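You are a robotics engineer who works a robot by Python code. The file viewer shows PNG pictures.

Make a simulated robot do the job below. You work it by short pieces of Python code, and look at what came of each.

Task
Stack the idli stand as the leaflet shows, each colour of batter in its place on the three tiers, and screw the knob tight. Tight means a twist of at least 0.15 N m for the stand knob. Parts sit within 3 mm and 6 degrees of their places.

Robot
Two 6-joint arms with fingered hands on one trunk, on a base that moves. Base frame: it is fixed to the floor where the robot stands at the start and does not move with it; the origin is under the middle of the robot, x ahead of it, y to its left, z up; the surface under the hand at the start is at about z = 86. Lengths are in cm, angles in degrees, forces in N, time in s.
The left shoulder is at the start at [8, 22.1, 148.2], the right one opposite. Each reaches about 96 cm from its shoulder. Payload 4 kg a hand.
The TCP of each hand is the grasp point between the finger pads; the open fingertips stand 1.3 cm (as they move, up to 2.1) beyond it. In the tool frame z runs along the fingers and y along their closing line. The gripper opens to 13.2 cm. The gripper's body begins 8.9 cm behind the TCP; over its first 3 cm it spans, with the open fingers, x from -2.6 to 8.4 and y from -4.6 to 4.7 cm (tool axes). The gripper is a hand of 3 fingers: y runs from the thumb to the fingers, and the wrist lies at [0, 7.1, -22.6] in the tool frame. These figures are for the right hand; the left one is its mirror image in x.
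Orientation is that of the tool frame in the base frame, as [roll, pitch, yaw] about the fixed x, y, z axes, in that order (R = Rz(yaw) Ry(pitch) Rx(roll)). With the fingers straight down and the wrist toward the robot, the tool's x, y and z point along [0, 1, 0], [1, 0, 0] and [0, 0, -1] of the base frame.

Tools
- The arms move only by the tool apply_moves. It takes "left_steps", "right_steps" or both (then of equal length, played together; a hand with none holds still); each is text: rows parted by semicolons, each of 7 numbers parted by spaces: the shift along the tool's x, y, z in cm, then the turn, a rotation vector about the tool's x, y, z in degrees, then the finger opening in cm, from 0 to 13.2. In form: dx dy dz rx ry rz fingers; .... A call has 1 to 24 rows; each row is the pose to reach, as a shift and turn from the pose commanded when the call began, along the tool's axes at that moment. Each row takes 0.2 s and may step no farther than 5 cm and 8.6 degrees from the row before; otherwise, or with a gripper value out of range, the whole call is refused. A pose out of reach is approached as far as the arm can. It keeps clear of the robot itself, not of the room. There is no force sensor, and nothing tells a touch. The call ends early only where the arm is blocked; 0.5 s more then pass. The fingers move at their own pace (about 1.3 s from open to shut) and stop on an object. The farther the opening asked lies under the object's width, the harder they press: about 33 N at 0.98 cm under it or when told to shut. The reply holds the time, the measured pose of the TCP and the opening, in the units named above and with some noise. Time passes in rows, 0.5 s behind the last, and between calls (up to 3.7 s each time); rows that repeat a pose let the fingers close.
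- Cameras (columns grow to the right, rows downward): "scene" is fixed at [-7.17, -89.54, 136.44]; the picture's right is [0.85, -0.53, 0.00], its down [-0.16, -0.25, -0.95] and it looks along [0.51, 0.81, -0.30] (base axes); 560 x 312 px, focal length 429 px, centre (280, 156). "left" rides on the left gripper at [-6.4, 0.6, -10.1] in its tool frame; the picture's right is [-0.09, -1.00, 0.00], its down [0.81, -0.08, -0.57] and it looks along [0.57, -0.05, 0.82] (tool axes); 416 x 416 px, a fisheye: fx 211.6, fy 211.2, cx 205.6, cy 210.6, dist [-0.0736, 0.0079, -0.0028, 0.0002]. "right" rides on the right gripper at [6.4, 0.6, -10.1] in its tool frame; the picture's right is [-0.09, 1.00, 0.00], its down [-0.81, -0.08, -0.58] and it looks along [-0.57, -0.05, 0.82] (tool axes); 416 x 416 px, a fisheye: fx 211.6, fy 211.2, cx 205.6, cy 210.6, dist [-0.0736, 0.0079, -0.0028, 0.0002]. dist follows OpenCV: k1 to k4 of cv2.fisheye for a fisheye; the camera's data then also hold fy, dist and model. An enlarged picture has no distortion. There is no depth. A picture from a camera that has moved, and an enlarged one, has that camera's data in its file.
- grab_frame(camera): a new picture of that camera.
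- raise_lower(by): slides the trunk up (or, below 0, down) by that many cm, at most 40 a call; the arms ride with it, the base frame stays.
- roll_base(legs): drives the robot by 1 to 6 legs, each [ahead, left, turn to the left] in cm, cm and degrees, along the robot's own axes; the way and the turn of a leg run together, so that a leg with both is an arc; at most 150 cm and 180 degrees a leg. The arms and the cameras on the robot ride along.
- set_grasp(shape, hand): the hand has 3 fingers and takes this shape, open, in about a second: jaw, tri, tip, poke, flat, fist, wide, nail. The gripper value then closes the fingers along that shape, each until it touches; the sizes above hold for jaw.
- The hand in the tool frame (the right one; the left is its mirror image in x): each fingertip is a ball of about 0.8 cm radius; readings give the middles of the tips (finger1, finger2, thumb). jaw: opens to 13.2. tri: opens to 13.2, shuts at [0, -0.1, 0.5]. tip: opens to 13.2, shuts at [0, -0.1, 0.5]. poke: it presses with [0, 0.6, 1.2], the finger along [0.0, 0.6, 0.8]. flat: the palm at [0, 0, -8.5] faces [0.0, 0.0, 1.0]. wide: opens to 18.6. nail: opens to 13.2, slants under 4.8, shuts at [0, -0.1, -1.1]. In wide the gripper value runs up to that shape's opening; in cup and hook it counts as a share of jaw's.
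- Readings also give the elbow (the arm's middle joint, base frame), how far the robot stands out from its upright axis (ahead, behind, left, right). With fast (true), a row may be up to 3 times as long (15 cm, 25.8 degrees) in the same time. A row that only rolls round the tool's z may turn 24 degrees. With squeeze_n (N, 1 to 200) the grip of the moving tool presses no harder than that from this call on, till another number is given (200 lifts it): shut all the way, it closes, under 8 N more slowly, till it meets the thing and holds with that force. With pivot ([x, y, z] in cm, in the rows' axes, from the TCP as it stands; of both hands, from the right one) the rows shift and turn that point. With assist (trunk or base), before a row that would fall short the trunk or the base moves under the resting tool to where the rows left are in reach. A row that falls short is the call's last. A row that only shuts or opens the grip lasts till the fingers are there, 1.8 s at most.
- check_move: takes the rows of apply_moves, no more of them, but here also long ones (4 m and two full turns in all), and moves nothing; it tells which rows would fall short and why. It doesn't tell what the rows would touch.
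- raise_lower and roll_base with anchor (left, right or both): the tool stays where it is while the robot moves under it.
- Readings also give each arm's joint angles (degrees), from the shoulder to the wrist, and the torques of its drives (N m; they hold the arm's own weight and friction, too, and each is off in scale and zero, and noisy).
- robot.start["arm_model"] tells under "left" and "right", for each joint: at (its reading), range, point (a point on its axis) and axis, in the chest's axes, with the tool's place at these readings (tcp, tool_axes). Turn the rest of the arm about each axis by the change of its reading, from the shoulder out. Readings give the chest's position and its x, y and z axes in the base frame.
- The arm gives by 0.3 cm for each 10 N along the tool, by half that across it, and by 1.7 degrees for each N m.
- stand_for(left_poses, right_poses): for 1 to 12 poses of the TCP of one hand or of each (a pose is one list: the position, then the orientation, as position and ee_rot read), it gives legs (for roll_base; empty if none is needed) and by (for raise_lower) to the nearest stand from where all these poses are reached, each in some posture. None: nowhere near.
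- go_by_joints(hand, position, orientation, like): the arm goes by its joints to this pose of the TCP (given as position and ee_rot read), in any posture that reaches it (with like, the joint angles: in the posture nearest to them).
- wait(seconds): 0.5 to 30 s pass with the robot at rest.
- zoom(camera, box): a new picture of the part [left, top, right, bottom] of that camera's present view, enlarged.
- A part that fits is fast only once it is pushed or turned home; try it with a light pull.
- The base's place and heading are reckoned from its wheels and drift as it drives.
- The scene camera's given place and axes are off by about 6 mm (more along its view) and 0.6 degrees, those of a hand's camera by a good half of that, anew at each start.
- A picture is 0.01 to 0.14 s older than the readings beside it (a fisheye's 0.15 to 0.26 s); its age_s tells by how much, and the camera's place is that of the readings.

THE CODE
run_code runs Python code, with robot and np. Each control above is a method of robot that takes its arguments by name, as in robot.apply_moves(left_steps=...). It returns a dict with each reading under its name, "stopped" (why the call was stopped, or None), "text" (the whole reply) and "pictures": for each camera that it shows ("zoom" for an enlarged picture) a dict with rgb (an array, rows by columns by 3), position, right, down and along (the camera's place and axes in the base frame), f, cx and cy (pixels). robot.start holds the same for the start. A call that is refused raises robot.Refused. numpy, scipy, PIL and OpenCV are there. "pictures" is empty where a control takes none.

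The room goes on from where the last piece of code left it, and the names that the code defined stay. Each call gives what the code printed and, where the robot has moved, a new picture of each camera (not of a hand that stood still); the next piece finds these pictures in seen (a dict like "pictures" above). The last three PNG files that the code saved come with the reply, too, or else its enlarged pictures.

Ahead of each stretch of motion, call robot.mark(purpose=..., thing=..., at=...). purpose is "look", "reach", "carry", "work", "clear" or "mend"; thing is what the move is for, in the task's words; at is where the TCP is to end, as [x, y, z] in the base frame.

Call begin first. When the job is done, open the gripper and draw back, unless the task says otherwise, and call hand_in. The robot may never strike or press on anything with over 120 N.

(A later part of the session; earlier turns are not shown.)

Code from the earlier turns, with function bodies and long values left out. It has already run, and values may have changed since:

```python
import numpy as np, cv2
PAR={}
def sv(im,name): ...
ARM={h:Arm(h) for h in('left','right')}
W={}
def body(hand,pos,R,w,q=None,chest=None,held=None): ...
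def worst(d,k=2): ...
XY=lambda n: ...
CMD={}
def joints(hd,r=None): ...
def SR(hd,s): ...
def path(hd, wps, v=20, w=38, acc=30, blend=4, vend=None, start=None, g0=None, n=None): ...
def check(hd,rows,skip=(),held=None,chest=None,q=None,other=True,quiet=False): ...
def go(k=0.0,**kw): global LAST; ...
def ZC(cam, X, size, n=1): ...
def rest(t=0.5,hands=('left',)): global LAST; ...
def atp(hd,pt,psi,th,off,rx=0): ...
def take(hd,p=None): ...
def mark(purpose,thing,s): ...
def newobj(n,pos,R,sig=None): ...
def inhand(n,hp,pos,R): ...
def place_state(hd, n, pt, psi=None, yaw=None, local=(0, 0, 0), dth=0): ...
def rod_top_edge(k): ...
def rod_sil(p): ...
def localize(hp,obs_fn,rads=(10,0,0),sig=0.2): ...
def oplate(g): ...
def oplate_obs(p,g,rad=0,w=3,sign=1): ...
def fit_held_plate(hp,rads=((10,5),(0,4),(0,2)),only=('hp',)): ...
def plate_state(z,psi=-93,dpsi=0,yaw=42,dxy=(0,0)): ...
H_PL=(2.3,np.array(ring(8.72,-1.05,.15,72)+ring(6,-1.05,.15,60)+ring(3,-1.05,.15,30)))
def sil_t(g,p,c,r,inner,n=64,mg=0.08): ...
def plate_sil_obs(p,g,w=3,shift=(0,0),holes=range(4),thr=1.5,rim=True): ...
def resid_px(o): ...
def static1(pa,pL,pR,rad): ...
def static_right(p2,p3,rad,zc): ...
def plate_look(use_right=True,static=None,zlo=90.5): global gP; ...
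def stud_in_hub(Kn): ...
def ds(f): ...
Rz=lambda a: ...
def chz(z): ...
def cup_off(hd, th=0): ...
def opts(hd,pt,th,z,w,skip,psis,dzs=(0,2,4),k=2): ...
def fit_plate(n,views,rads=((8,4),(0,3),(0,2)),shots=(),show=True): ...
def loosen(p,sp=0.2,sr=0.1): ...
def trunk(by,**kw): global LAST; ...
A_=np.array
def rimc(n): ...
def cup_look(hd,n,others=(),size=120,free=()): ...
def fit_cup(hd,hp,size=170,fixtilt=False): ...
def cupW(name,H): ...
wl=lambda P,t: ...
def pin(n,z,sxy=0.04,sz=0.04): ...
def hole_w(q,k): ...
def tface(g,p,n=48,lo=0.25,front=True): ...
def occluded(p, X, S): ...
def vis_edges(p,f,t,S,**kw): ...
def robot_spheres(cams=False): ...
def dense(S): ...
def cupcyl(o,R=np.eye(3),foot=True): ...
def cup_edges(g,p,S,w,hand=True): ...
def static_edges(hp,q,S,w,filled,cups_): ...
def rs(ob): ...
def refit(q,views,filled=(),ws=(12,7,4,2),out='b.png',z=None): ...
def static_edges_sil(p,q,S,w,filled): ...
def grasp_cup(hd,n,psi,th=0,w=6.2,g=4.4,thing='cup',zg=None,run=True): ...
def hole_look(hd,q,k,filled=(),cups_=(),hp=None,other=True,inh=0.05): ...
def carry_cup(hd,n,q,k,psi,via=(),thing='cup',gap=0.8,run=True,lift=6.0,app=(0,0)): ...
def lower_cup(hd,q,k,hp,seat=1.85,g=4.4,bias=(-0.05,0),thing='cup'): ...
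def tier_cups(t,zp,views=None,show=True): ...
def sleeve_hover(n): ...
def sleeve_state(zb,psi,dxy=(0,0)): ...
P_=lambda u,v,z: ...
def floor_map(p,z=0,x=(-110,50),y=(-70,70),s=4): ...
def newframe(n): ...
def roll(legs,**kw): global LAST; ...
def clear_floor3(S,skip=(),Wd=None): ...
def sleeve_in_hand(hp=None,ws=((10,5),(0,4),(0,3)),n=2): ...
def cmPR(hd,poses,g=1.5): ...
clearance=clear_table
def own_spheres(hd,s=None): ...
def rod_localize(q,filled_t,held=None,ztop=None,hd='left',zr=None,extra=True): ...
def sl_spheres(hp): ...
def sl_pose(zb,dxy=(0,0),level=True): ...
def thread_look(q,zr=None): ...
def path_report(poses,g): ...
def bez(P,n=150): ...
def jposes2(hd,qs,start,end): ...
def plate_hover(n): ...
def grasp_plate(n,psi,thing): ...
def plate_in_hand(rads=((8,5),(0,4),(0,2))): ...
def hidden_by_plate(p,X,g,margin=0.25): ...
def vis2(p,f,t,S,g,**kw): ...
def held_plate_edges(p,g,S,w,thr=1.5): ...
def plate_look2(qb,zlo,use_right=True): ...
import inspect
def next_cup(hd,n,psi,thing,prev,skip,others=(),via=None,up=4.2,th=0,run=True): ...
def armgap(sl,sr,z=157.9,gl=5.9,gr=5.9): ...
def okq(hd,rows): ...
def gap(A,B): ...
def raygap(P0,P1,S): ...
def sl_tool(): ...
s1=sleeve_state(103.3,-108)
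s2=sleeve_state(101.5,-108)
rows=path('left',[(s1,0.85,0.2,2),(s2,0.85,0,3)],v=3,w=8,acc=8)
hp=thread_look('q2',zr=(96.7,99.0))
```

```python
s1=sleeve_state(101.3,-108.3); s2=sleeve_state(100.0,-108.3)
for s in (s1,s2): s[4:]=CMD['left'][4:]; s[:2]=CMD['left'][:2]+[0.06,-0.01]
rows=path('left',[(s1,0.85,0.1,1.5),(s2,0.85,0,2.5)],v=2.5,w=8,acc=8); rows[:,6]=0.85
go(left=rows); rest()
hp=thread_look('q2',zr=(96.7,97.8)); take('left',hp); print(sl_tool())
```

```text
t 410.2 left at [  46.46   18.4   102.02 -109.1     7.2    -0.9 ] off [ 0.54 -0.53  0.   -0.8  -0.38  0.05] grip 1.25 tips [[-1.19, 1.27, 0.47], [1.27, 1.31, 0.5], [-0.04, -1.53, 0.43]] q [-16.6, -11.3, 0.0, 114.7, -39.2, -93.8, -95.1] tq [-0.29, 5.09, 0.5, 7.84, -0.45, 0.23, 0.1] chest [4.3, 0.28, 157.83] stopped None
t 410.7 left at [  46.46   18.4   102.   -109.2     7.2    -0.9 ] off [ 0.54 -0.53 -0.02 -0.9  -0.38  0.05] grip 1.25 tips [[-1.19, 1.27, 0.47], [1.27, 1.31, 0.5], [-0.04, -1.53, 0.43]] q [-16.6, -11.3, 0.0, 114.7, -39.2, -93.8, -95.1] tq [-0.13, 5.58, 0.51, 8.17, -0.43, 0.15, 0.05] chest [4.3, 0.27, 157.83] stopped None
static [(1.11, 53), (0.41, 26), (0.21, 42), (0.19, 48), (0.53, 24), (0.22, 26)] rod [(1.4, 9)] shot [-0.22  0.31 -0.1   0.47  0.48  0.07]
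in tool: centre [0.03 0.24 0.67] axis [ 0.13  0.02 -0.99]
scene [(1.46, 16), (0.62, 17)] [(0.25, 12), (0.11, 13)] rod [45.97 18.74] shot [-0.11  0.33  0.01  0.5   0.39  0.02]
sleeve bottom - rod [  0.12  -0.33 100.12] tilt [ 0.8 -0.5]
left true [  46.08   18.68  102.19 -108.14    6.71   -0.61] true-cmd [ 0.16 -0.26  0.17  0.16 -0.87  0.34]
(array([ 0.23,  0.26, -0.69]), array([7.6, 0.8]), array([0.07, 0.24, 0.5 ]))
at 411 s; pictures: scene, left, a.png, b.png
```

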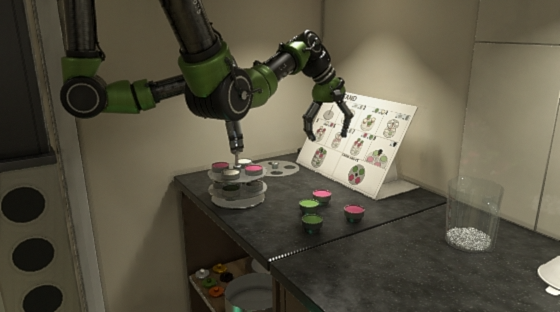

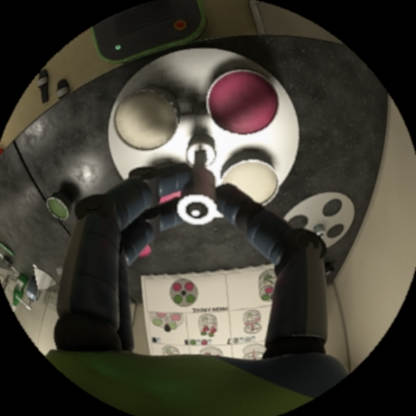

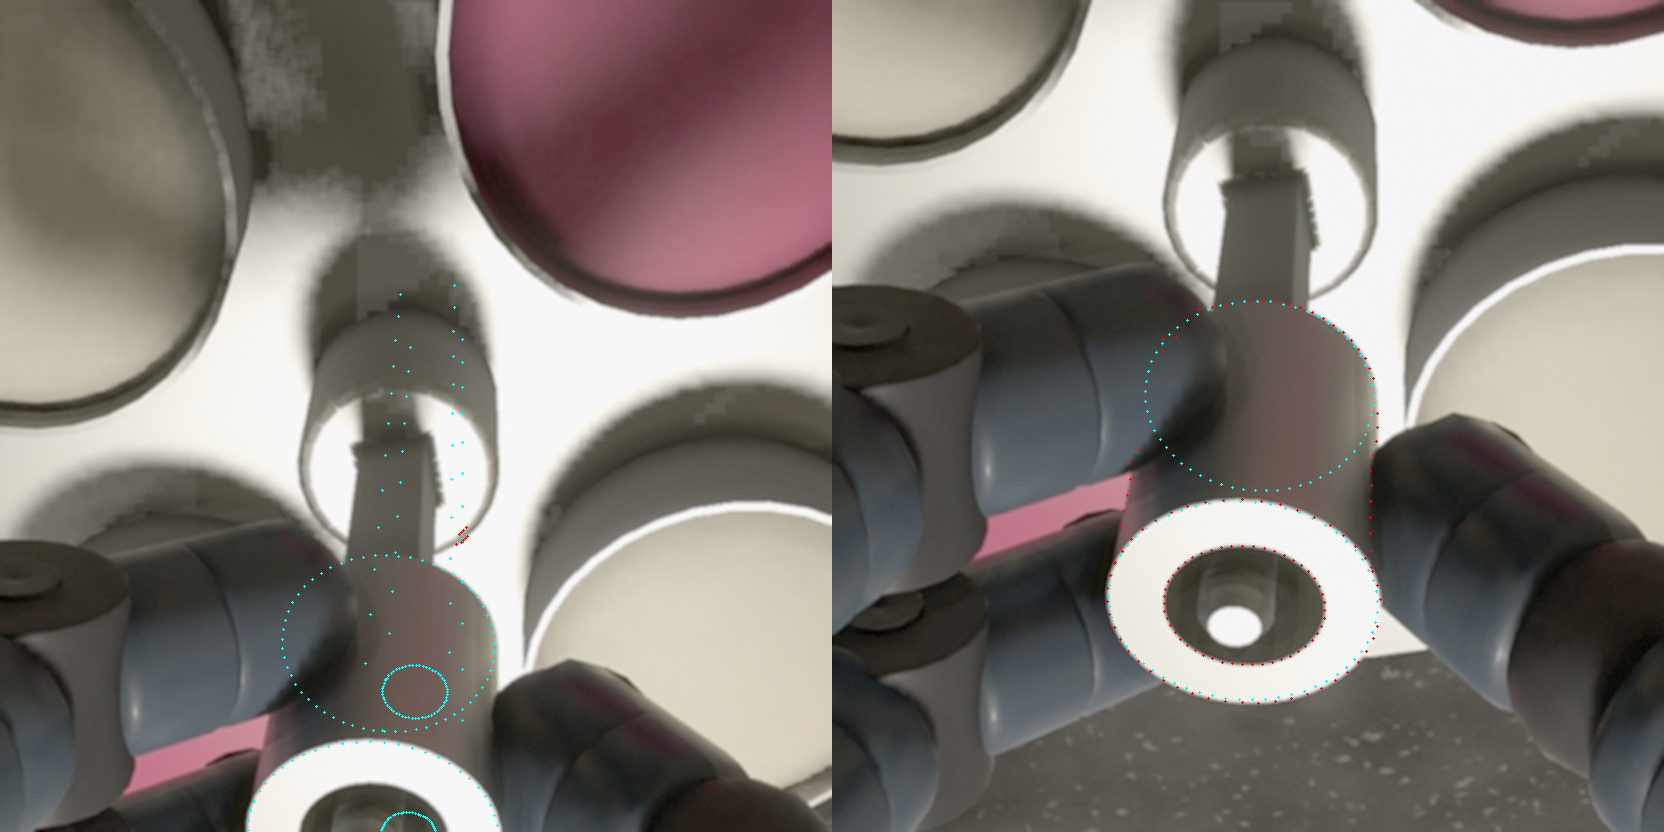

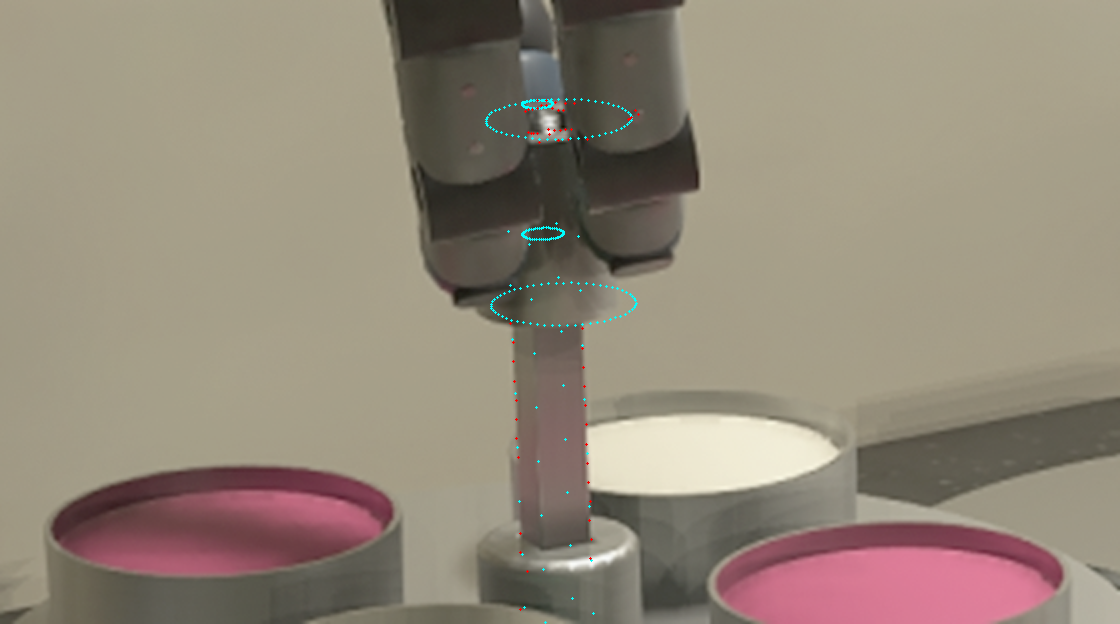

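```python
CMD['left']=rows[-1][:6].copy(); PAR['Rx'],PAR['Ry']=45.92,18.63
s2=CMD['left'].copy(); s2[2]-=3.38
rows=path('left',[(s2,0.85,0,3.5)],v=3.5,w=8,acc=8); rows[:,6]=0.85
check('left',rows,skip=('rod',))
go(left=rows); rest()
ps=ZC('scene',np.r_[XY('R'),98.0],50); z=ZC('left',CMD['left'][:3]+[0,0,-1],130)
sv(np.hstack([z['rgb'][52:364],ps['rgb']]),'a.png')
print(ds(plate_hover)); print(ds(grasp_plate)); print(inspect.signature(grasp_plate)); print(ds(plate_in_hand)); print(ds(place_state)); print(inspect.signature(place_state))
```

```text
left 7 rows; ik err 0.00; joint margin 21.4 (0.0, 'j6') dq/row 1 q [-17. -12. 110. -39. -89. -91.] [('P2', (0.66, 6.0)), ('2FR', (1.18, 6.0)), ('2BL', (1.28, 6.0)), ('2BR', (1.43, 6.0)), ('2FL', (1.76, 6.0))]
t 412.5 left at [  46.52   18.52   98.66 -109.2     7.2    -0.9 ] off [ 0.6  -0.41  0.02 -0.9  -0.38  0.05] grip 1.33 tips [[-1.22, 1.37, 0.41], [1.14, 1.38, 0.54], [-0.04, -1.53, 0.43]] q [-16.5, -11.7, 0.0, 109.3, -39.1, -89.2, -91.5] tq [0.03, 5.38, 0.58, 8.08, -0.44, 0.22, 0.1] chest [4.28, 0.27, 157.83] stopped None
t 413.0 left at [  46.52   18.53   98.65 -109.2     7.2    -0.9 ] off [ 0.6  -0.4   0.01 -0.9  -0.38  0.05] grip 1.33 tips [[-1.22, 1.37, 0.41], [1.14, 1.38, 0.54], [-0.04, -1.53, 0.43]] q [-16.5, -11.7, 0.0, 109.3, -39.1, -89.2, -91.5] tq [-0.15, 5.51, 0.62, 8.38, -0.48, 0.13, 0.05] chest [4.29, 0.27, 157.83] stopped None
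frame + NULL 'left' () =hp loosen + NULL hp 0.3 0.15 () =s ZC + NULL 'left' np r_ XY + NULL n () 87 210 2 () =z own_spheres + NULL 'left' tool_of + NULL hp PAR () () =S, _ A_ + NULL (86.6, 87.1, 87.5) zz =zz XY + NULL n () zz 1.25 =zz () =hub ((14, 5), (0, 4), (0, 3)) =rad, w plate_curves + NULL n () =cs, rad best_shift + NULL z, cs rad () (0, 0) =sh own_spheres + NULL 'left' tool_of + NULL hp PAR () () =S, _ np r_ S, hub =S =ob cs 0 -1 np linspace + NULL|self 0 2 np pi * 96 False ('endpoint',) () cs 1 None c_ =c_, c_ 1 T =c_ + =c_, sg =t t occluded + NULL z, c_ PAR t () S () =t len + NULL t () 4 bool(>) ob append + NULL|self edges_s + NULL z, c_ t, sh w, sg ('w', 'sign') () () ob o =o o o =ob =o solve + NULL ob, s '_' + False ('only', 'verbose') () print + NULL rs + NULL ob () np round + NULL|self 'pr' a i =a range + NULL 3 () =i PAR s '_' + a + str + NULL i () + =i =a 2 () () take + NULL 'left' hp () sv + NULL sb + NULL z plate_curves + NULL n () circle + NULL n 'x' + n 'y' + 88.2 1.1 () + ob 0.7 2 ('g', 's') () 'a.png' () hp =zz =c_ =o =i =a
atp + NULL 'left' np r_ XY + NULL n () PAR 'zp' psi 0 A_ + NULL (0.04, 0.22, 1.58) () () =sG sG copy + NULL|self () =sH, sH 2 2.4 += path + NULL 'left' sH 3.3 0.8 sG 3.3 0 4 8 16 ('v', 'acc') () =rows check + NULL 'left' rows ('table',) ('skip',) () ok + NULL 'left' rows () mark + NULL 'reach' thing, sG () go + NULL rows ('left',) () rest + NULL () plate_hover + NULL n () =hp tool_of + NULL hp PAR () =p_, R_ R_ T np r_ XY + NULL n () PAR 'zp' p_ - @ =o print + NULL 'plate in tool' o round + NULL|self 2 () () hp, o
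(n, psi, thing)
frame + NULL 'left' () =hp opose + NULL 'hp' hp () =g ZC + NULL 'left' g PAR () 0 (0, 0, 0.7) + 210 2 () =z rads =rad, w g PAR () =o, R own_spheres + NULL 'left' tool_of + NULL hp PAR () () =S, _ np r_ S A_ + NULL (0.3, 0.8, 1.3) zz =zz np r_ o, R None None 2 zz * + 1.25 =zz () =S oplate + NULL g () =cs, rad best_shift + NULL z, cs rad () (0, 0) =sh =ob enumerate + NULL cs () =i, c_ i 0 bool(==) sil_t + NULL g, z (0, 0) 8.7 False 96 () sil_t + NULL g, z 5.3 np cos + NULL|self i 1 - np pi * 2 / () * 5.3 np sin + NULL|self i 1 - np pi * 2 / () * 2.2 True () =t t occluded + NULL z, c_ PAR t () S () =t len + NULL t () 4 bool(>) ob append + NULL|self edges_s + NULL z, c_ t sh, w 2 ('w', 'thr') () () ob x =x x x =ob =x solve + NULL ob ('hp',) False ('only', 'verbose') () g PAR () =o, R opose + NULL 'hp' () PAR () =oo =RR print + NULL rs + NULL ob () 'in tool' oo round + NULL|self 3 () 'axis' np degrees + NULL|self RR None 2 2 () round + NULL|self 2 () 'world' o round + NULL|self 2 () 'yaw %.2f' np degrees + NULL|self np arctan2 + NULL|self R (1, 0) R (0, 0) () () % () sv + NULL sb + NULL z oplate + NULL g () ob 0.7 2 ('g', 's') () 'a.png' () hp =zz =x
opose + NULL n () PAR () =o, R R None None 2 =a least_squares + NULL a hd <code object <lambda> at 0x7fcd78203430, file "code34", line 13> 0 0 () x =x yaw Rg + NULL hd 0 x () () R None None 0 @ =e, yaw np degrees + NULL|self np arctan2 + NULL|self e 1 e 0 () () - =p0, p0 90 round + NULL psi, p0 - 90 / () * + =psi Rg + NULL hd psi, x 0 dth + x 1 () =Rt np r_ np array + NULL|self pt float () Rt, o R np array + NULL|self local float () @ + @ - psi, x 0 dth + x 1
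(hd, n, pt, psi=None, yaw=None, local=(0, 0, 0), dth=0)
at 413 s; pictures: scene, left, a.png
```

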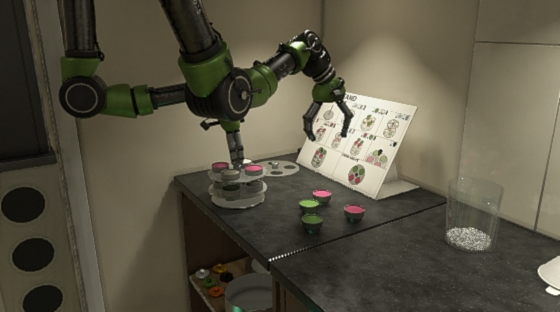

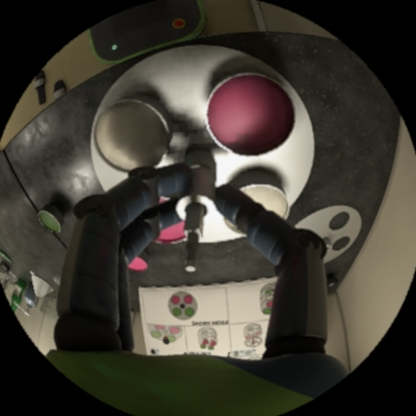

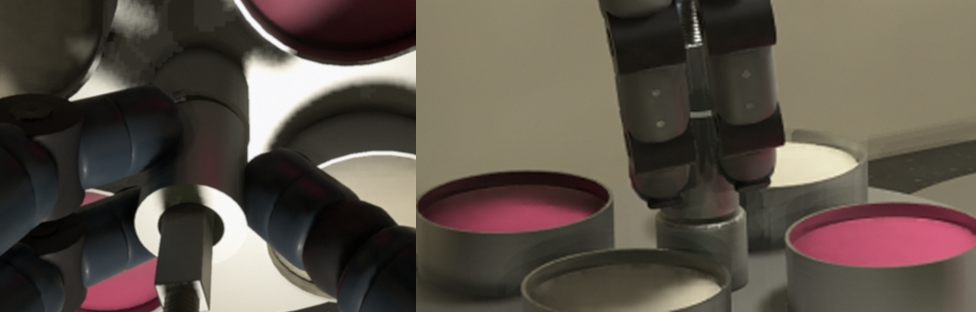

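```python
W['sl3']=[(45.92,18.63,1.1,96.5,99.33)]
def reach(hd,s,z=157.85,q0=None,w=3.3,skip=('table',)):
    q,e=ARM[hd].ik(s[:3],SR(hd,s),joints(hd) if q0 is None else q0,chz(z),clip=False)
    return round(e,2),round(ARM[hd].margin(q).min(),1),q.round(0),worst(clearance(body(hd,s[:3],SR(hd,s),w,q,chz(z)),skip),2)
for psi in range(-165,-105,10):
    sG=atp('left',np.r_[XY('B'),PAR['zp']],psi,0,A_([0.04,0.22,1.58]))
    print(psi,reach('left',sG,q0=A_([0,30,40,-30,-60,-110.]),skip=('table','B')))
    for d in (-22.2,67.8):
        if psi+d<=-90: print('     rod',psi+d,[reach('left',A_([45.9,18.7,z,psi+d,0,0]),skip=('rod','sl3'))[:3] for z in (101.1,106)])
```

```text
-165 (np.float64(0.01), np.float64(-4.5), array([  13.,   31.,   36.,   -3.,  -27., -176.]), [('lwall', 4.16), ('leaflet', 6.22)])
     rod -187.2 [(np.float64(0.0), np.float64(-10.5), array([  -5.,  -17.,  118.,    2.,  -62., -182.])), (np.float64(0.0), np.float64(-10.2), array([  -5.,  -16.,  125.,    2.,  -70., -182.]))]
     rod -97.2 [(np.float64(0.01), np.float64(9.0), array([ -17.,   -5.,  108.,  -41., -106.,  -91.])), (np.float64(0.0), np.float64(2.9), array([ -17.,   -4.,  114.,  -43., -112.,  -96.]))]
-155 (np.float64(0.0), np.float64(17.7), array([  12.,   31.,   35.,  -18.,  -28., -154.]), [('lwall', 4.65), ('leaflet', 6.55)])
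     rod -177.2 [(np.float64(0.0), np.float64(3.5), array([  -8.,  -17.,  118.,   -7.,  -62., -169.])), (np.float64(0.0), np.float64(2.3), array([  -8.,  -15.,  125.,   -7.,  -71., -170.]))]
-145 (np.float64(0.01), np.float64(31.0), array([  11.,   32.,   33.,  -30.,  -32., -135.]), [('lwall', 5.32), ('leaflet', 7.02)])
     rod -167.2 [(np.float64(0.01), np.float64(16.9), array([ -10.,  -16.,  118.,  -16.,  -65., -155.])), (np.float64(0.0), np.float64(14.4), array([ -10.,  -15.,  125.,  -15.,  -73., -158.]))]
-135 (np.float64(0.01), np.float64(26.8), array([  10.,   35.,   29.,  -39.,  -36., -118.]), [('lwall', 6.16), ('leaflet', 7.38)])
     rod -157.2 [(np.float64(0.0), np.float64(29.0), array([ -12.,  -15.,  117.,  -23.,  -69., -143.])), (np.float64(0.0), np.float64(23.1), array([ -12.,  -14.,  124.,  -22.,  -77., -146.]))]
-125 (np.float64(0.0), np.float64(18.1), array([   9.,   39.,   20.,  -47.,  -40., -102.]), [('lwall', 6.83), ('leaflet', 7.78)])
     rod -147.2 [(np.float64(0.01), np.float64(31.3), array([ -14.,  -14.,  116.,  -29.,  -74., -132.])), (np.float64(0.0), np.float64(24.2), array([ -14.,  -13.,  123.,  -28.,  -82., -136.]))]
-115 (np.float64(0.65), np.float64(19.6), array([  8.,  39.,  22., -47., -47., -94.]), [('lwall', 6.37), ('leaflet', 8.23)])
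     rod -137.2 [(np.float64(0.0), np.float64(32.6), array([ -16.,  -12.,  114.,  -34.,  -80., -122.])), (np.float64(0.0), np.float64(25.5), array([ -16.,  -11.,  121.,  -33.,  -87., -127.]))]
at 413 s; pictures: none, as the robot has not moved
```

```python
s0=CMD['left'].copy(); sM=s0+[0,0,2.5,0,0,0]; sU=s0.copy(); sU[2]=107.0; sU[4:]=[4,0]
sG=atp('left',np.r_[XY('B'),PAR['zp']],-138,0,A_([0.04,0.22,1.58])); sH=sG+[-0.1,-0.1,5.0,0,0,0]
rows=path('left',[(sM,3.0,1,10),(sU,3.3,2.0,18),(np.r_[58,27.5,105,-124,1,0],3.3,8,22),(sH,3.3,0,20)],v=22,w=40,acc=25,g0=3.0)
a=check('left',rows,skip=('table','sl3')); b=check('left',rows[4:],skip=('table',))
g=okq('left',np.r_[rows,[np.r_[(sH+sG)/2,3.3],np.r_[sG,3.3]]]); print(g)
if g and min(v[0] for v in a[3].values())>0.6:
    mark('clear','third sleeve',sU)
    go(left=np.array([np.r_[s0,3.0]]))
    mark('reach','third plate',sH)
    go(left=rows); rest()
    hp=plate_hover('B')
```

```text
left 14 rows; ik err 0.01; joint margin 13.0 (3.0, 'j6') dq/row 10 q [   9.   26.   52.  -28.  -47. -134.] [('rod', (1.05, 1.0)), ('2FR', (1.4, 0.0)), ('2BL', (1.51, 0.0)), ('P2', (1.53, 0.0)), ('2BR', (1.84, 0.0))]
left 10 rows; ik err 0.00; joint margin 18.2 (0.0, 'j6') dq/row 10 q [   9.   26.   52.  -28.  -47. -134.] [('rod', (2.4, 0.0)), ('B', (3.58, 9.0)), ('sl3', (5.7, 0.0)), ('lwall', (6.0, 9.0)), ('arm', (6.09, 0.5))]
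True
t 414.1 left at [  46.52   18.53   98.65 -109.2     7.2    -0.9 ] off [ 0.6  -0.4   0.01 -0.9  -0.38  0.05] grip 3.1 tips [[-1.18, 2.35, 0.51], [1.12, 2.34, 0.51], [0.04, -2.47, 0.41]] q [-16.5, -11.7, 0.0, 109.3, -39.1, -89.2, -91.5] tq [0.02, 5.39, 0.61, 8.06, -0.41, 0.09, 0.05] chest [4.3, 0.27, 157.83] stopped None
t 417.5 left at [  70.34   35.08   92.82 -138.6    -0.5    -0.1 ] off [ 0.86 -0.66 -0.04 -0.6  -0.5  -0.1 ] grip 3.35 tips [[-1.29, 2.47, 0.51], [1.21, 2.42, 0.51], [0.03, -2.53, 0.46]] q [9.7, 27.1, 0.0, 51.1, -28.8, -46.9, -133.4] tq [-0.57, 17.7, 0.53, 7.9, -0.26, 0.35, 0.06] chest [4.35, 0.29, 157.89] stopped None
t 418.0 left at [  70.39   35.06   92.8  -138.6    -0.5    -0.1 ] off [ 0.91 -0.68 -0.06 -0.6  -0.5  -0.1 ] grip 3.35 tips [[-1.29, 2.47, 0.51], [1.21, 2.42, 0.51], [0.03, -2.53, 0.46]] q [9.7, 27.2, 0.0, 51.0, -28.9, -46.8, -133.3] tq [-0.2, 17.05, 0.54, 8.39, -0.16, 0.27, 0.0] chest [4.37, 0.3, 157.89] stopped None
[(0.15, 73), (0.08, 35), (0.08, 48), (0.11, 48), (0.06, 9)] [-0.05 -0.15 -0.01  0.04 -0.05  0.07]
left true [  69.49   35.8    92.74 -137.82   -0.43   -0.23] true-cmd [ 0.01  0.07 -0.12  0.18 -0.43 -0.23]
at 418 s; pictures: scene, left, a.png
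```

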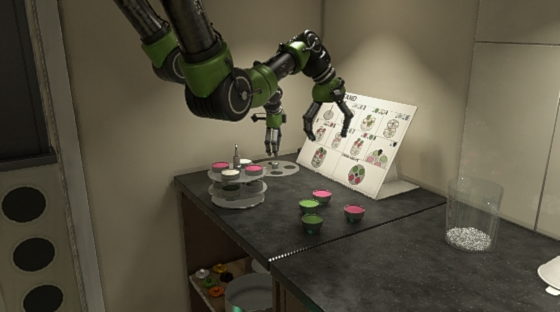

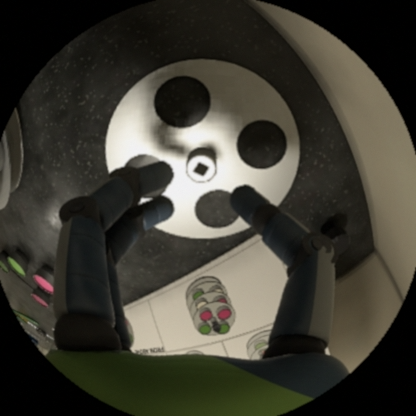

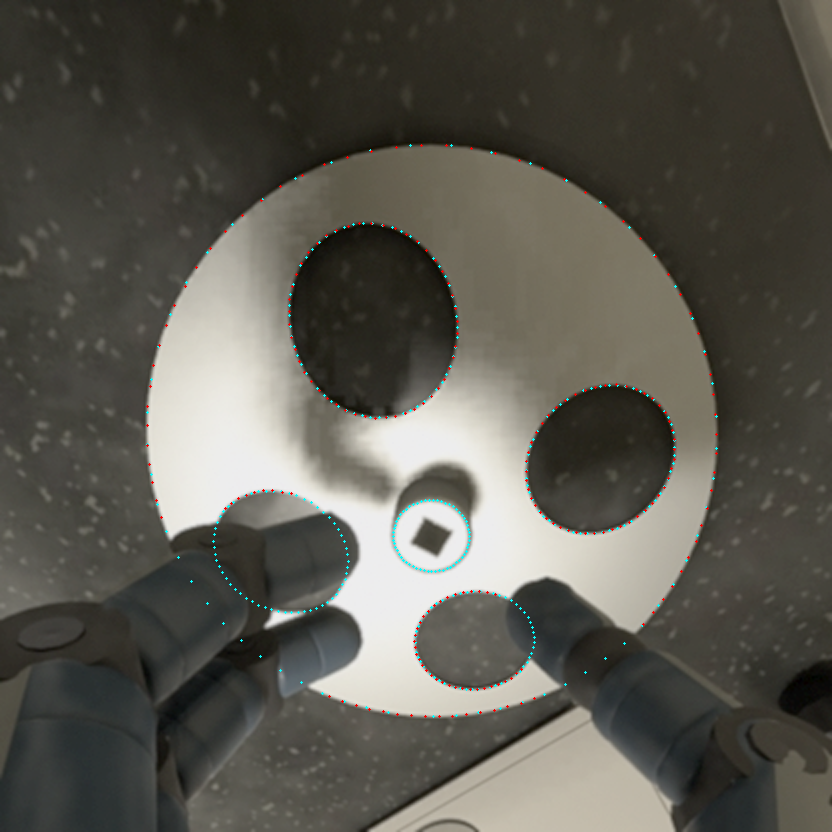

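```python
KV=[ZC('left',A_([85.15,41.75,88.0]),60,2)]
hp,o=grasp_plate('B',-138,'third plate')
KV.append(ZC('left',A_([85.15,41.75,88.0]),60,2))
from PIL import Image
def bright(im,g=2.2): return (255*(im/255.)**(1/g)).astype(np.uint8)
sv(np.hstack([bright(k['rgb']) for k in KV]),'b.png')
```

```text
left 7 rows; ik err 0.01; joint margin 29.8 (6.0, 'j4') dq/row 4 q [  10.   33.   32.  -37.  -35. -123.] [('B', (0.22, 6.0)), ('lwall', (5.9, 6.0)), ('leaflet', (7.26, 6.0)), ('leafback', (7.27, 6.0)), ('knob', (9.41, 6.0))]
t 420.7 left at [  70.48   35.08   87.94 -138.9     0.      0.4 ] off [ 0.9  -0.76  0.08 -0.9   0.    0.4 ] grip 3.35 tips [[-1.29, 2.47, 0.51], [1.21, 2.42, 0.51], [0.03, -2.53, 0.46]] q [9.8, 33.0, 0.0, 32.1, -36.9, -35.1, -122.8] tq [-0.44, 17.99, 0.56, 7.43, -0.08, 0.17, -0.03] chest [4.38, 0.3, 157.89] stopped None
t 421.2 left at [  70.44   35.07   87.93 -138.9    -0.1     0.4 ] off [ 0.86 -0.77  0.07 -0.9  -0.1   0.4 ] grip 3.35 tips [[-1.29, 2.47, 0.51], [1.21, 2.42, 0.51], [0.03, -2.53, 0.46]] q [9.8, 33.0, 0.0, 32.2, -36.9, -35.1, -122.9] tq [-0.07, 18.06, 0.42, 7.24, -0.17, 0.21, 0.04] chest [4.38, 0.3, 157.89] stopped None
[(0.11, 35), (0.11, 44), (0.13, 41), (0.24, 42)] [ 0.06 -0.01  0.    0.02 -0.05  0.09]
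left true [  69.57   35.8    87.95 -138.34   -0.06    0.19] true-cmd [-0.01 -0.04  0.09 -0.34 -0.06  0.19]
plate in tool [0.02 0.19 1.67]
at 421 s; pictures: scene, left, a.png, b.png
```

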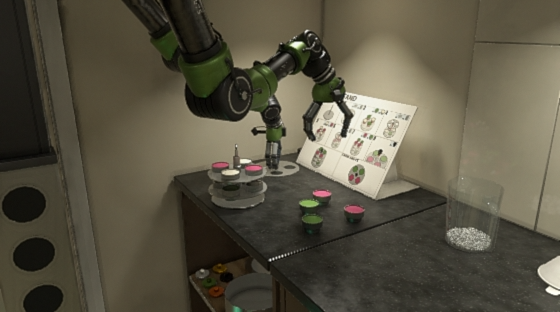

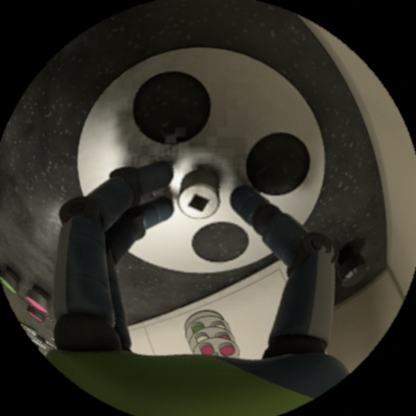

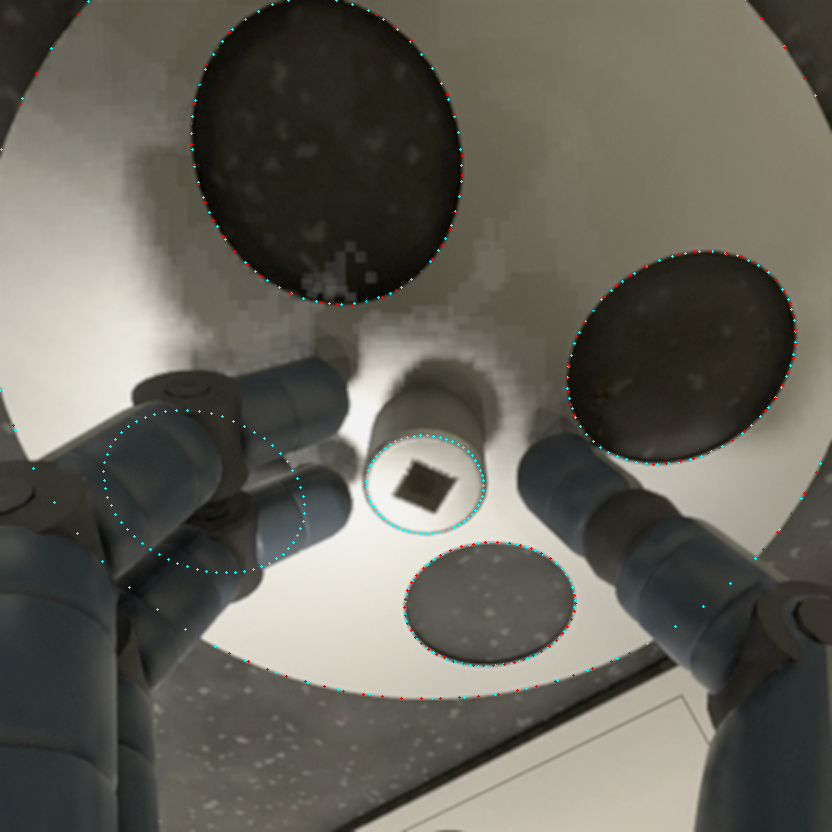

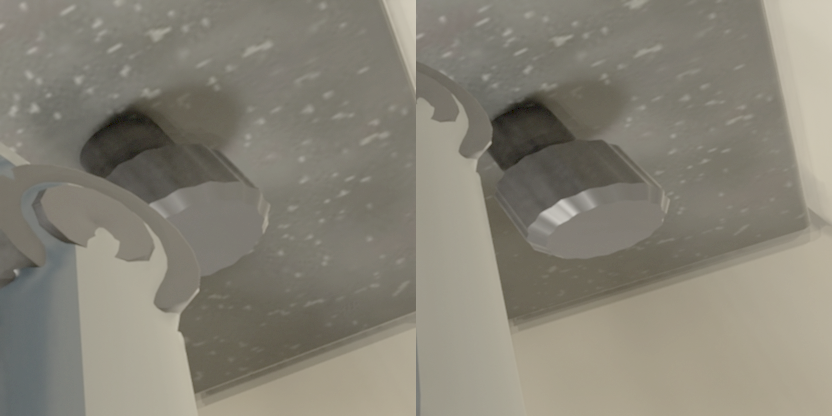

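```python
go(left=np.array([np.r_[CMD['left'],1.25]]),squeeze_n=16)
inhand('hp',hp,np.r_[XY('B'),PAR['zp']],Rz(PAR['Ba']))
s0=CMD['left'].copy()
rows=path('left',[(s0+[-0.1,-0.1,1.2,0,0,0],1.25,0,4)],v=4,acc=10); rows[:,6]=1.25
mark('carry','third plate',np.r_[45.9,18.7,101.1])
go(left=rows); rest()
hp=plate_in_hand(); take('left',hp)
```

```text
t 422.6 left at [  70.46   35.12   87.86 -138.9    -0.1     0.3 ] off [ 0.89 -0.68 -0.09 -0.56 -0.04  0.11] grip 1.72 tips [[-1.18, 1.43, 0.5], [1.15, 1.6, 0.39], [-0.02, -1.47, 0.35]] q [9.8, 33.0, 0.0, 32.1, -36.9, -35.1, -122.8] tq [-0.12, 19.17, 0.56, 7.74, -0.29, 0.33, 0.07] chest [4.39, 0.3, 157.89] stopped None
t 424.1 left at [  70.23   35.     89.24 -138.9    -0.1     0.4 ] off [ 0.76 -0.7   0.09 -0.56 -0.04  0.21] grip 1.64 tips [[-1.18, 1.43, 0.5], [1.15, 1.6, 0.39], [-0.02, -1.47, 0.35]] q [9.7, 29.9, 0.0, 40.1, -33.3, -39.2, -127.3] tq [-0.03, 18.52, 0.57, 8.48, -0.21, 0.28, -0.02] chest [4.39, 0.31, 157.89] stopped None
t 424.6 left at [  70.24   35.01   89.25 -138.9    -0.1     0.4 ] off [ 0.77 -0.69  0.1  -0.56 -0.04  0.21] grip 1.64 tips [[-1.18, 1.43, 0.5], [1.15, 1.6, 0.39], [-0.02, -1.47, 0.35]] q [9.7, 29.9, 0.0, 40.1, -33.3, -39.2, -127.3] tq [-0.13, 19.03, 0.5, 7.96, -0.24, 0.33, 0.02] chest [4.39, 0.31, 157.89] stopped None
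[(0.1, 35), (0.05, 18), (0.12, 28), (0.14, 20)] in tool [0.06 0.25 1.57] axis [-1.39  1.65] world [69.4  35.54 87.69] yaw -26.29
left true [  69.55   35.74   89.27 -138.26   -0.14    0.2 ] true-cmd [ 0.08  0.04  0.12  0.08 -0.08  0.02]
at 425 s; pictures: scene, left, a.png
```

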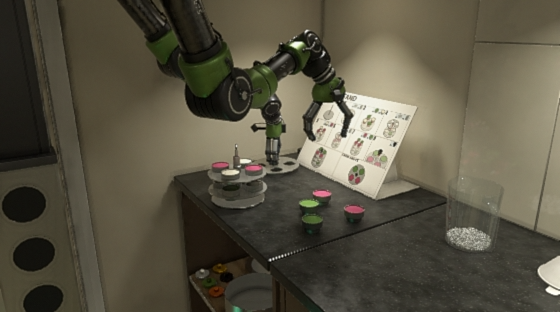

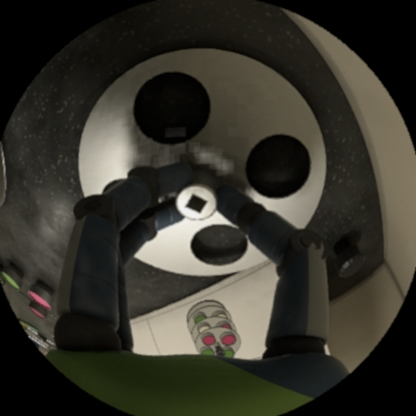

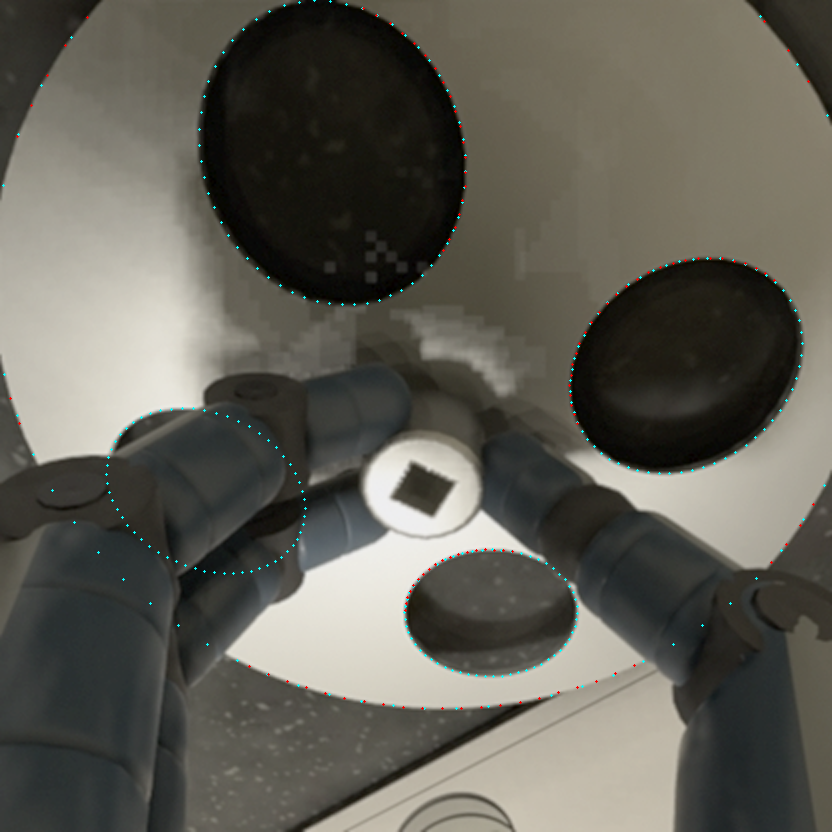

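```python
go(left=np.array([np.r_[CMD['left'],0.92]]),squeeze_n=16)
rest(1.0)
hp=plate_in_hand(); take('left',hp)
```

```text
t 424.9 left at [  70.25   35.01   89.26 -138.9    -0.1     0.4 ] off [ 0.7  -0.73 -0.01 -0.64  0.04  0.2 ] grip 1.65 tips [[-1.18, 1.43, 0.5], [1.15, 1.6, 0.39], [-0.02, -1.47, 0.35]] q [9.7, 29.9, 0.0, 40.1, -33.3, -39.1, -127.3] tq [-0.2, 18.73, 0.6, 8.18, -0.21, 0.31, 0.0] chest [4.39, 0.31, 157.89] stopped None
t 425.9 left at [  70.24   35.01   89.26 -138.9    -0.1     0.4 ] off [ 0.69 -0.73 -0.01 -0.64  0.04  0.2 ] grip 1.65 tips [[-1.27, 1.32, 0.37], [1.15, 1.6, 0.39], [-0.02, -1.47, 0.35]] q [9.7, 29.9, 0.0, 40.1, -33.3, -39.1, -127.3] tq [-0.15, 18.58, 0.58, 8.14, -0.23, 0.33, 0.01] chest [4.39, 0.31, 157.89] stopped None
[(0.1, 33), (0.06, 18), (0.13, 29), (0.14, 17)] in tool [0.04 0.24 1.57] axis [-0.54  0.96] world [69.4  35.56 87.71] yaw -26.34
left true [  69.55   35.74   89.28 -138.26   -0.14    0.2 ] true-cmd [ 0.    0.    0.01  0.   -0.    0.  ]
at 426 s; pictures: scene, a.png
```

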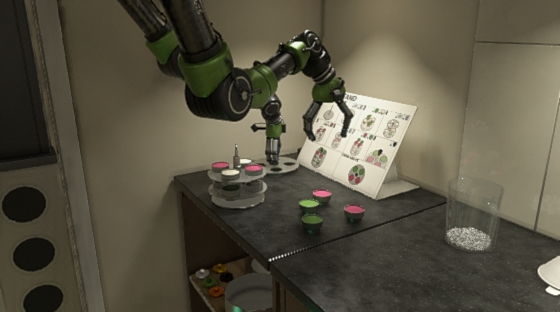

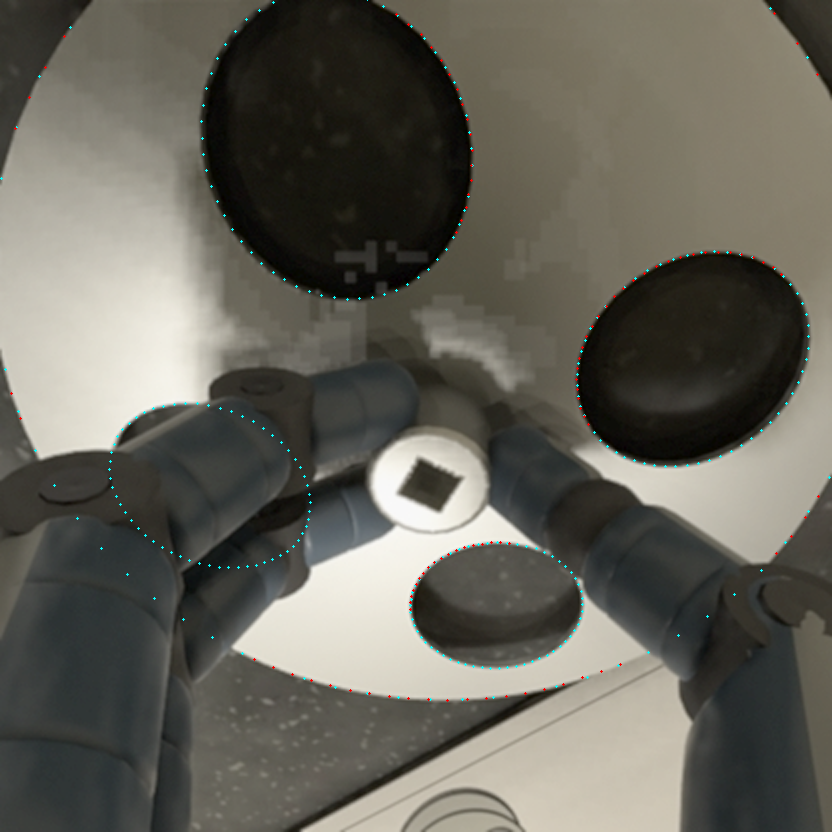

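```python
sT=plate_state(104.2,psi=-160,yaw=42); print(sT.round(2))
s0=CMD['left'].copy()
mid=lambda f,p: np.r_[p,s0[3:]+(sT[3:]-s0[3:])*f]
wps=[(mid(0.25,[66.5,33.0,99.5]),0.92,6,13),(mid(0.6,[58.5,28.0,107.3]),0.92,5,14),(sT+[0.6,0.4,1.0,0,0,0],0.92,0.8,10),(sT,0.92,0,4)]
rows=path('left',wps,v=14,w=20,acc=14); rows[:,6]=0.92
a=check('left',rows,skip=('B','table'),held=H_PL); g=okq('left',rows); print(g)
print(sorted(a[3].items(),key=lambda x:x[1][0])[:8])
print(np.round(rows[:,:4],1))
```

```text
[  46.16   18.75  105.76 -159.93   -0.54   -0.96]
left 20 rows; ik err 0.00; joint margin 16.6 (11.0, 'j7') dq/row 8 q [ -12.  -13.  123.  -21.  -77. -149.] [('held-rod', (1.82, 16.0)), ('rod', (1.99, 19.0)), ('held-leafback', (2.12, 0.0)), ('held-leaflet', (2.13, 0.0)), ('held-lwall', (3.83, 0.0))]
True
[('held-rod', (1.82, 16.0)), ('rod', (1.99, 19.0)), ('held-leafback', (2.12, 0.0)), ('held-leaflet', (2.13, 0.0)), ('held-lwall', (3.83, 0.0)), ('held-sl3', (4.77, 19.0)), ('sl3', (5.15, 19.0)), ('lwall', (6.09, 0.0))]
[[  69.4   35.6   89.6 -138.4]
 [  69.2   35.4   90.5 -138.9]
 [  68.8   35.    91.9 -139.6]
 [  68.2   34.5   93.8 -140.6]
 [  67.4   33.9   96.1 -141.9]
 [  66.3   33.    98.4 -143.4]
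 [  65.    32.1  100.5 -144.9]
 [  63.4   31.1  102.5 -146.6]
 [  61.6   29.9  104.3 -148.3]
 [  59.7   28.7  105.7 -150. ]
 [  57.9   27.4  106.6 -151.6]
 [  56.1   26.2  107.1 -153. ]
 [  54.4   24.9  107.1 -154.3]
 [  52.8   23.7  107.  -155.4]
 [  51.2   22.5  107.  -156.6]
 [  49.6   21.3  106.9 -157.8]
 [  48.1   20.2  106.8 -158.9]
 [  46.9   19.3  106.7 -159.8]
 [  46.3   18.9  106.1 -159.9]
 [  46.2   18.7  105.8 -159.9]]
at 426 s; pictures: scene
```

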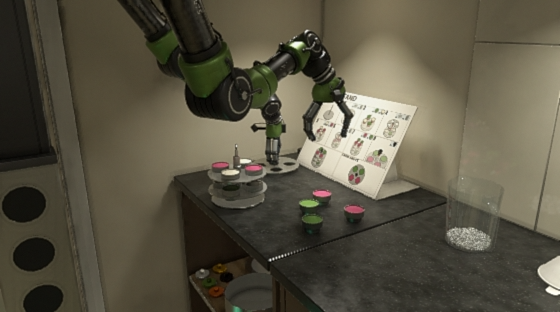

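```python
go(left=rows); rest(); del W['B']
PAR['Rx'],PAR['Ry']=45.92,18.62
newobj('q2',[45.93,18.62,94.56],Rz(41.6)); pin('q2',94.56)
hp=plate_look2('q2',99.5,use_right=True)
```

```text
t 431.0 left at [  46.62   18.14  105.72 -160.4    -0.2    -0.9 ] off [ 0.46 -0.61 -0.04 -0.47  0.34  0.06] grip 1.65 tips [[-1.23, 1.31, 0.37], [1.19, 1.53, 0.48], [-0.02, -1.47, 0.35]] q [-11.8, -13.3, 0.0, 122.9, -20.6, -76.1, -148.7] tq [0.32, 5.03, 0.54, 8.67, -0.18, 0.53, 0.05] chest [4.32, 0.25, 158.0] stopped None
t 431.5 left at [  46.64   18.14  105.69 -160.4    -0.2    -0.9 ] off [ 0.48 -0.61 -0.07 -0.47  0.34  0.06] grip 1.65 tips [[-1.23, 1.31, 0.37], [1.19, 1.53, 0.48], [-0.02, -1.47, 0.35]] q [-11.8, -13.3, 0.0, 122.8, -20.6, -76.1, -148.7] tq [-0.33, 5.71, 0.54, 8.53, -0.24, 0.45, 0.06] chest [4.32, 0.25, 158.0] stopped None
left [(0.25, 44), (0.22, 17), (0.28, 27), (0.19, 20)] [(0.11, 29), (0.44, 32), (0.15, 36)] 
scene [(0.19, 39), (0.11, 34), (0.21, 15), (0.12, 29), (0.08, 32)] [(0.05, 30), (0.09, 30)] 
right [(0.07, 27), (0.11, 13), (0.3, 5), (0.11, 31), (0.17, 18), (0.07, 11), (0.07, 18)]
in tool [0.04 0.23 1.58] [-0.1  1. ] rod [45.9  18.59] shot [ 0.   -0.05  0.09  0.1   0.03 -0.12]
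plate - rod [ -0.02  -0.09 103.98] tilt [ 0.16 -0.18] yaw 42.14
left true [  46.12   18.63  105.56 -159.49   -0.29   -1.13] true-cmd [-0.04 -0.12 -0.2   0.43  0.25 -0.17]
at 431 s; pictures: scene, left, a.png, b.png
```

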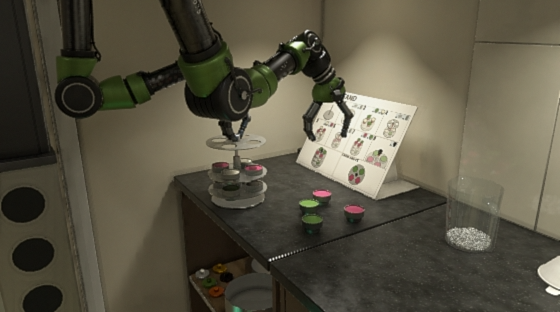

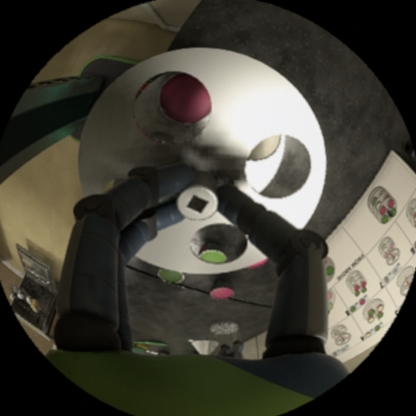

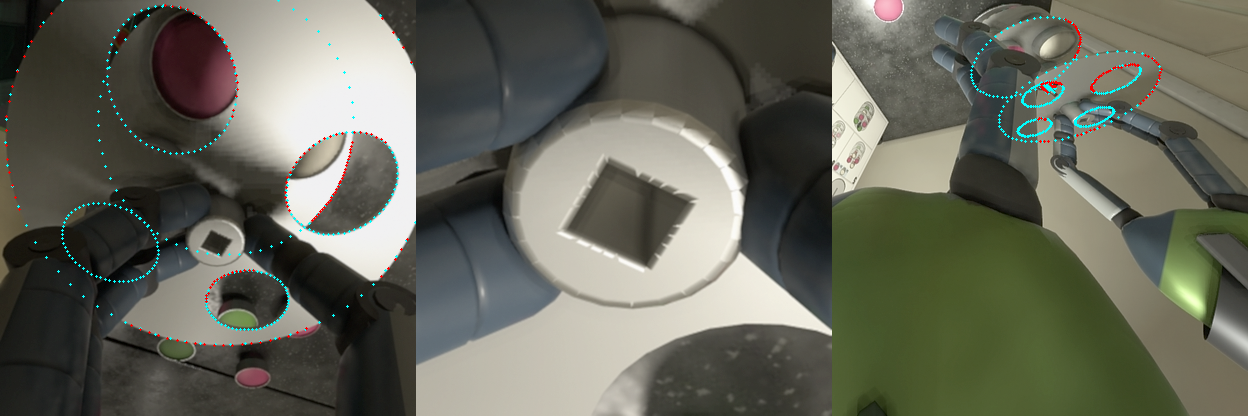

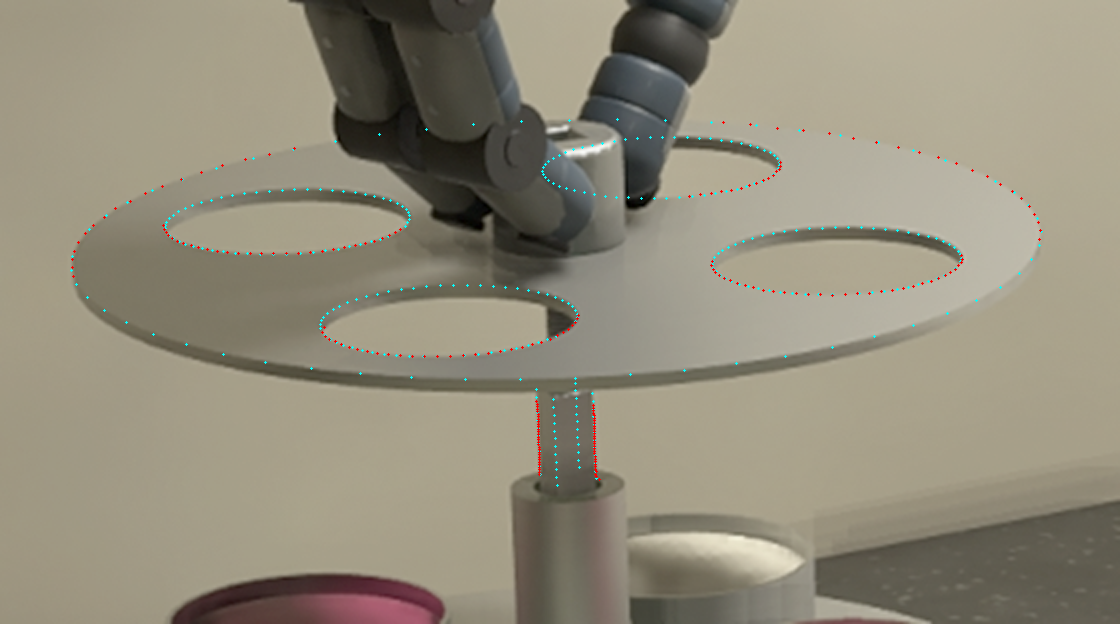

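```python
s1=plate_state(103.6,psi=-160,yaw=42); s2=plate_state(101.62,psi=-160,yaw=42)
print(CMD['left'].round(2),s1.round(2))
rows=path('left',[(s1,0.92,0.15,1.5),(s2,0.92,0,3)],v=3,w=8,acc=8); rows[:,6]=0.92
go(left=rows); rest()
hp=plate_look2('q2',99.5,use_right=True)
```

```text
[  46.12   18.63  105.56 -159.49   -0.29   -1.13] [  46.14   18.72  105.18 -159.64   -0.06   -1.05]
t 433.0 left at [  46.84   18.39  103.23 -160.4    -0.3    -0.9 ] off [ 0.7  -0.33  0.03 -0.76 -0.24  0.15] grip 1.65 tips [[-1.23, 1.31, 0.37], [1.19, 1.53, 0.48], [-0.02, -1.47, 0.35]] q [-11.5, -13.8, 0.0, 119.2, -20.8, -72.1, -147.5] tq [-0.32, 5.47, 0.51, 8.76, -0.28, 0.52, 0.05] chest [4.33, 0.25, 158.0] stopped None
t 433.5 left at [  46.85   18.38  103.22 -160.4    -0.2    -0.9 ] off [ 0.71 -0.34  0.02 -0.76 -0.14  0.15] grip 1.65 tips [[-1.23, 1.31, 0.37], [1.19, 1.53, 0.48], [-0.02, -1.47, 0.35]] q [-11.5, -13.8, 0.0, 119.2, -20.8, -72.1, -147.4] tq [-0.12, 5.21, 0.46, 9.05, -0.19, 0.45, 0.0] chest [4.32, 0.25, 158.0] stopped None
left [(0.26, 45), (0.16, 18), (0.27, 27), (0.14, 20)] [(0.04, 26), (0.28, 45), (0.25, 34)] 
scene [(0.18, 39), (0.12, 34), (0.07, 15), (0.09, 27), (0.16, 31)] [(0.04, 17)] 
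right [(0.08, 24), (0.23, 6), (0.12, 27), (0.14, 10)]
in tool [0.05 0.24 1.58] [-0.   1.1] rod [45.91 18.61] shot [ 0.06 -0.04  0.06  0.09  0.08 -0.15]
plate - rod [  0.11   0.03 101.6 ] tilt [ 0.12 -0.2 ] yaw 42.07
left true [  46.26   18.77  103.17 -159.51   -0.28   -1.12] true-cmd [ 0.13  0.05 -0.03  0.12 -0.22 -0.08]
at 433 s; pictures: scene, left, a.png, b.png
```

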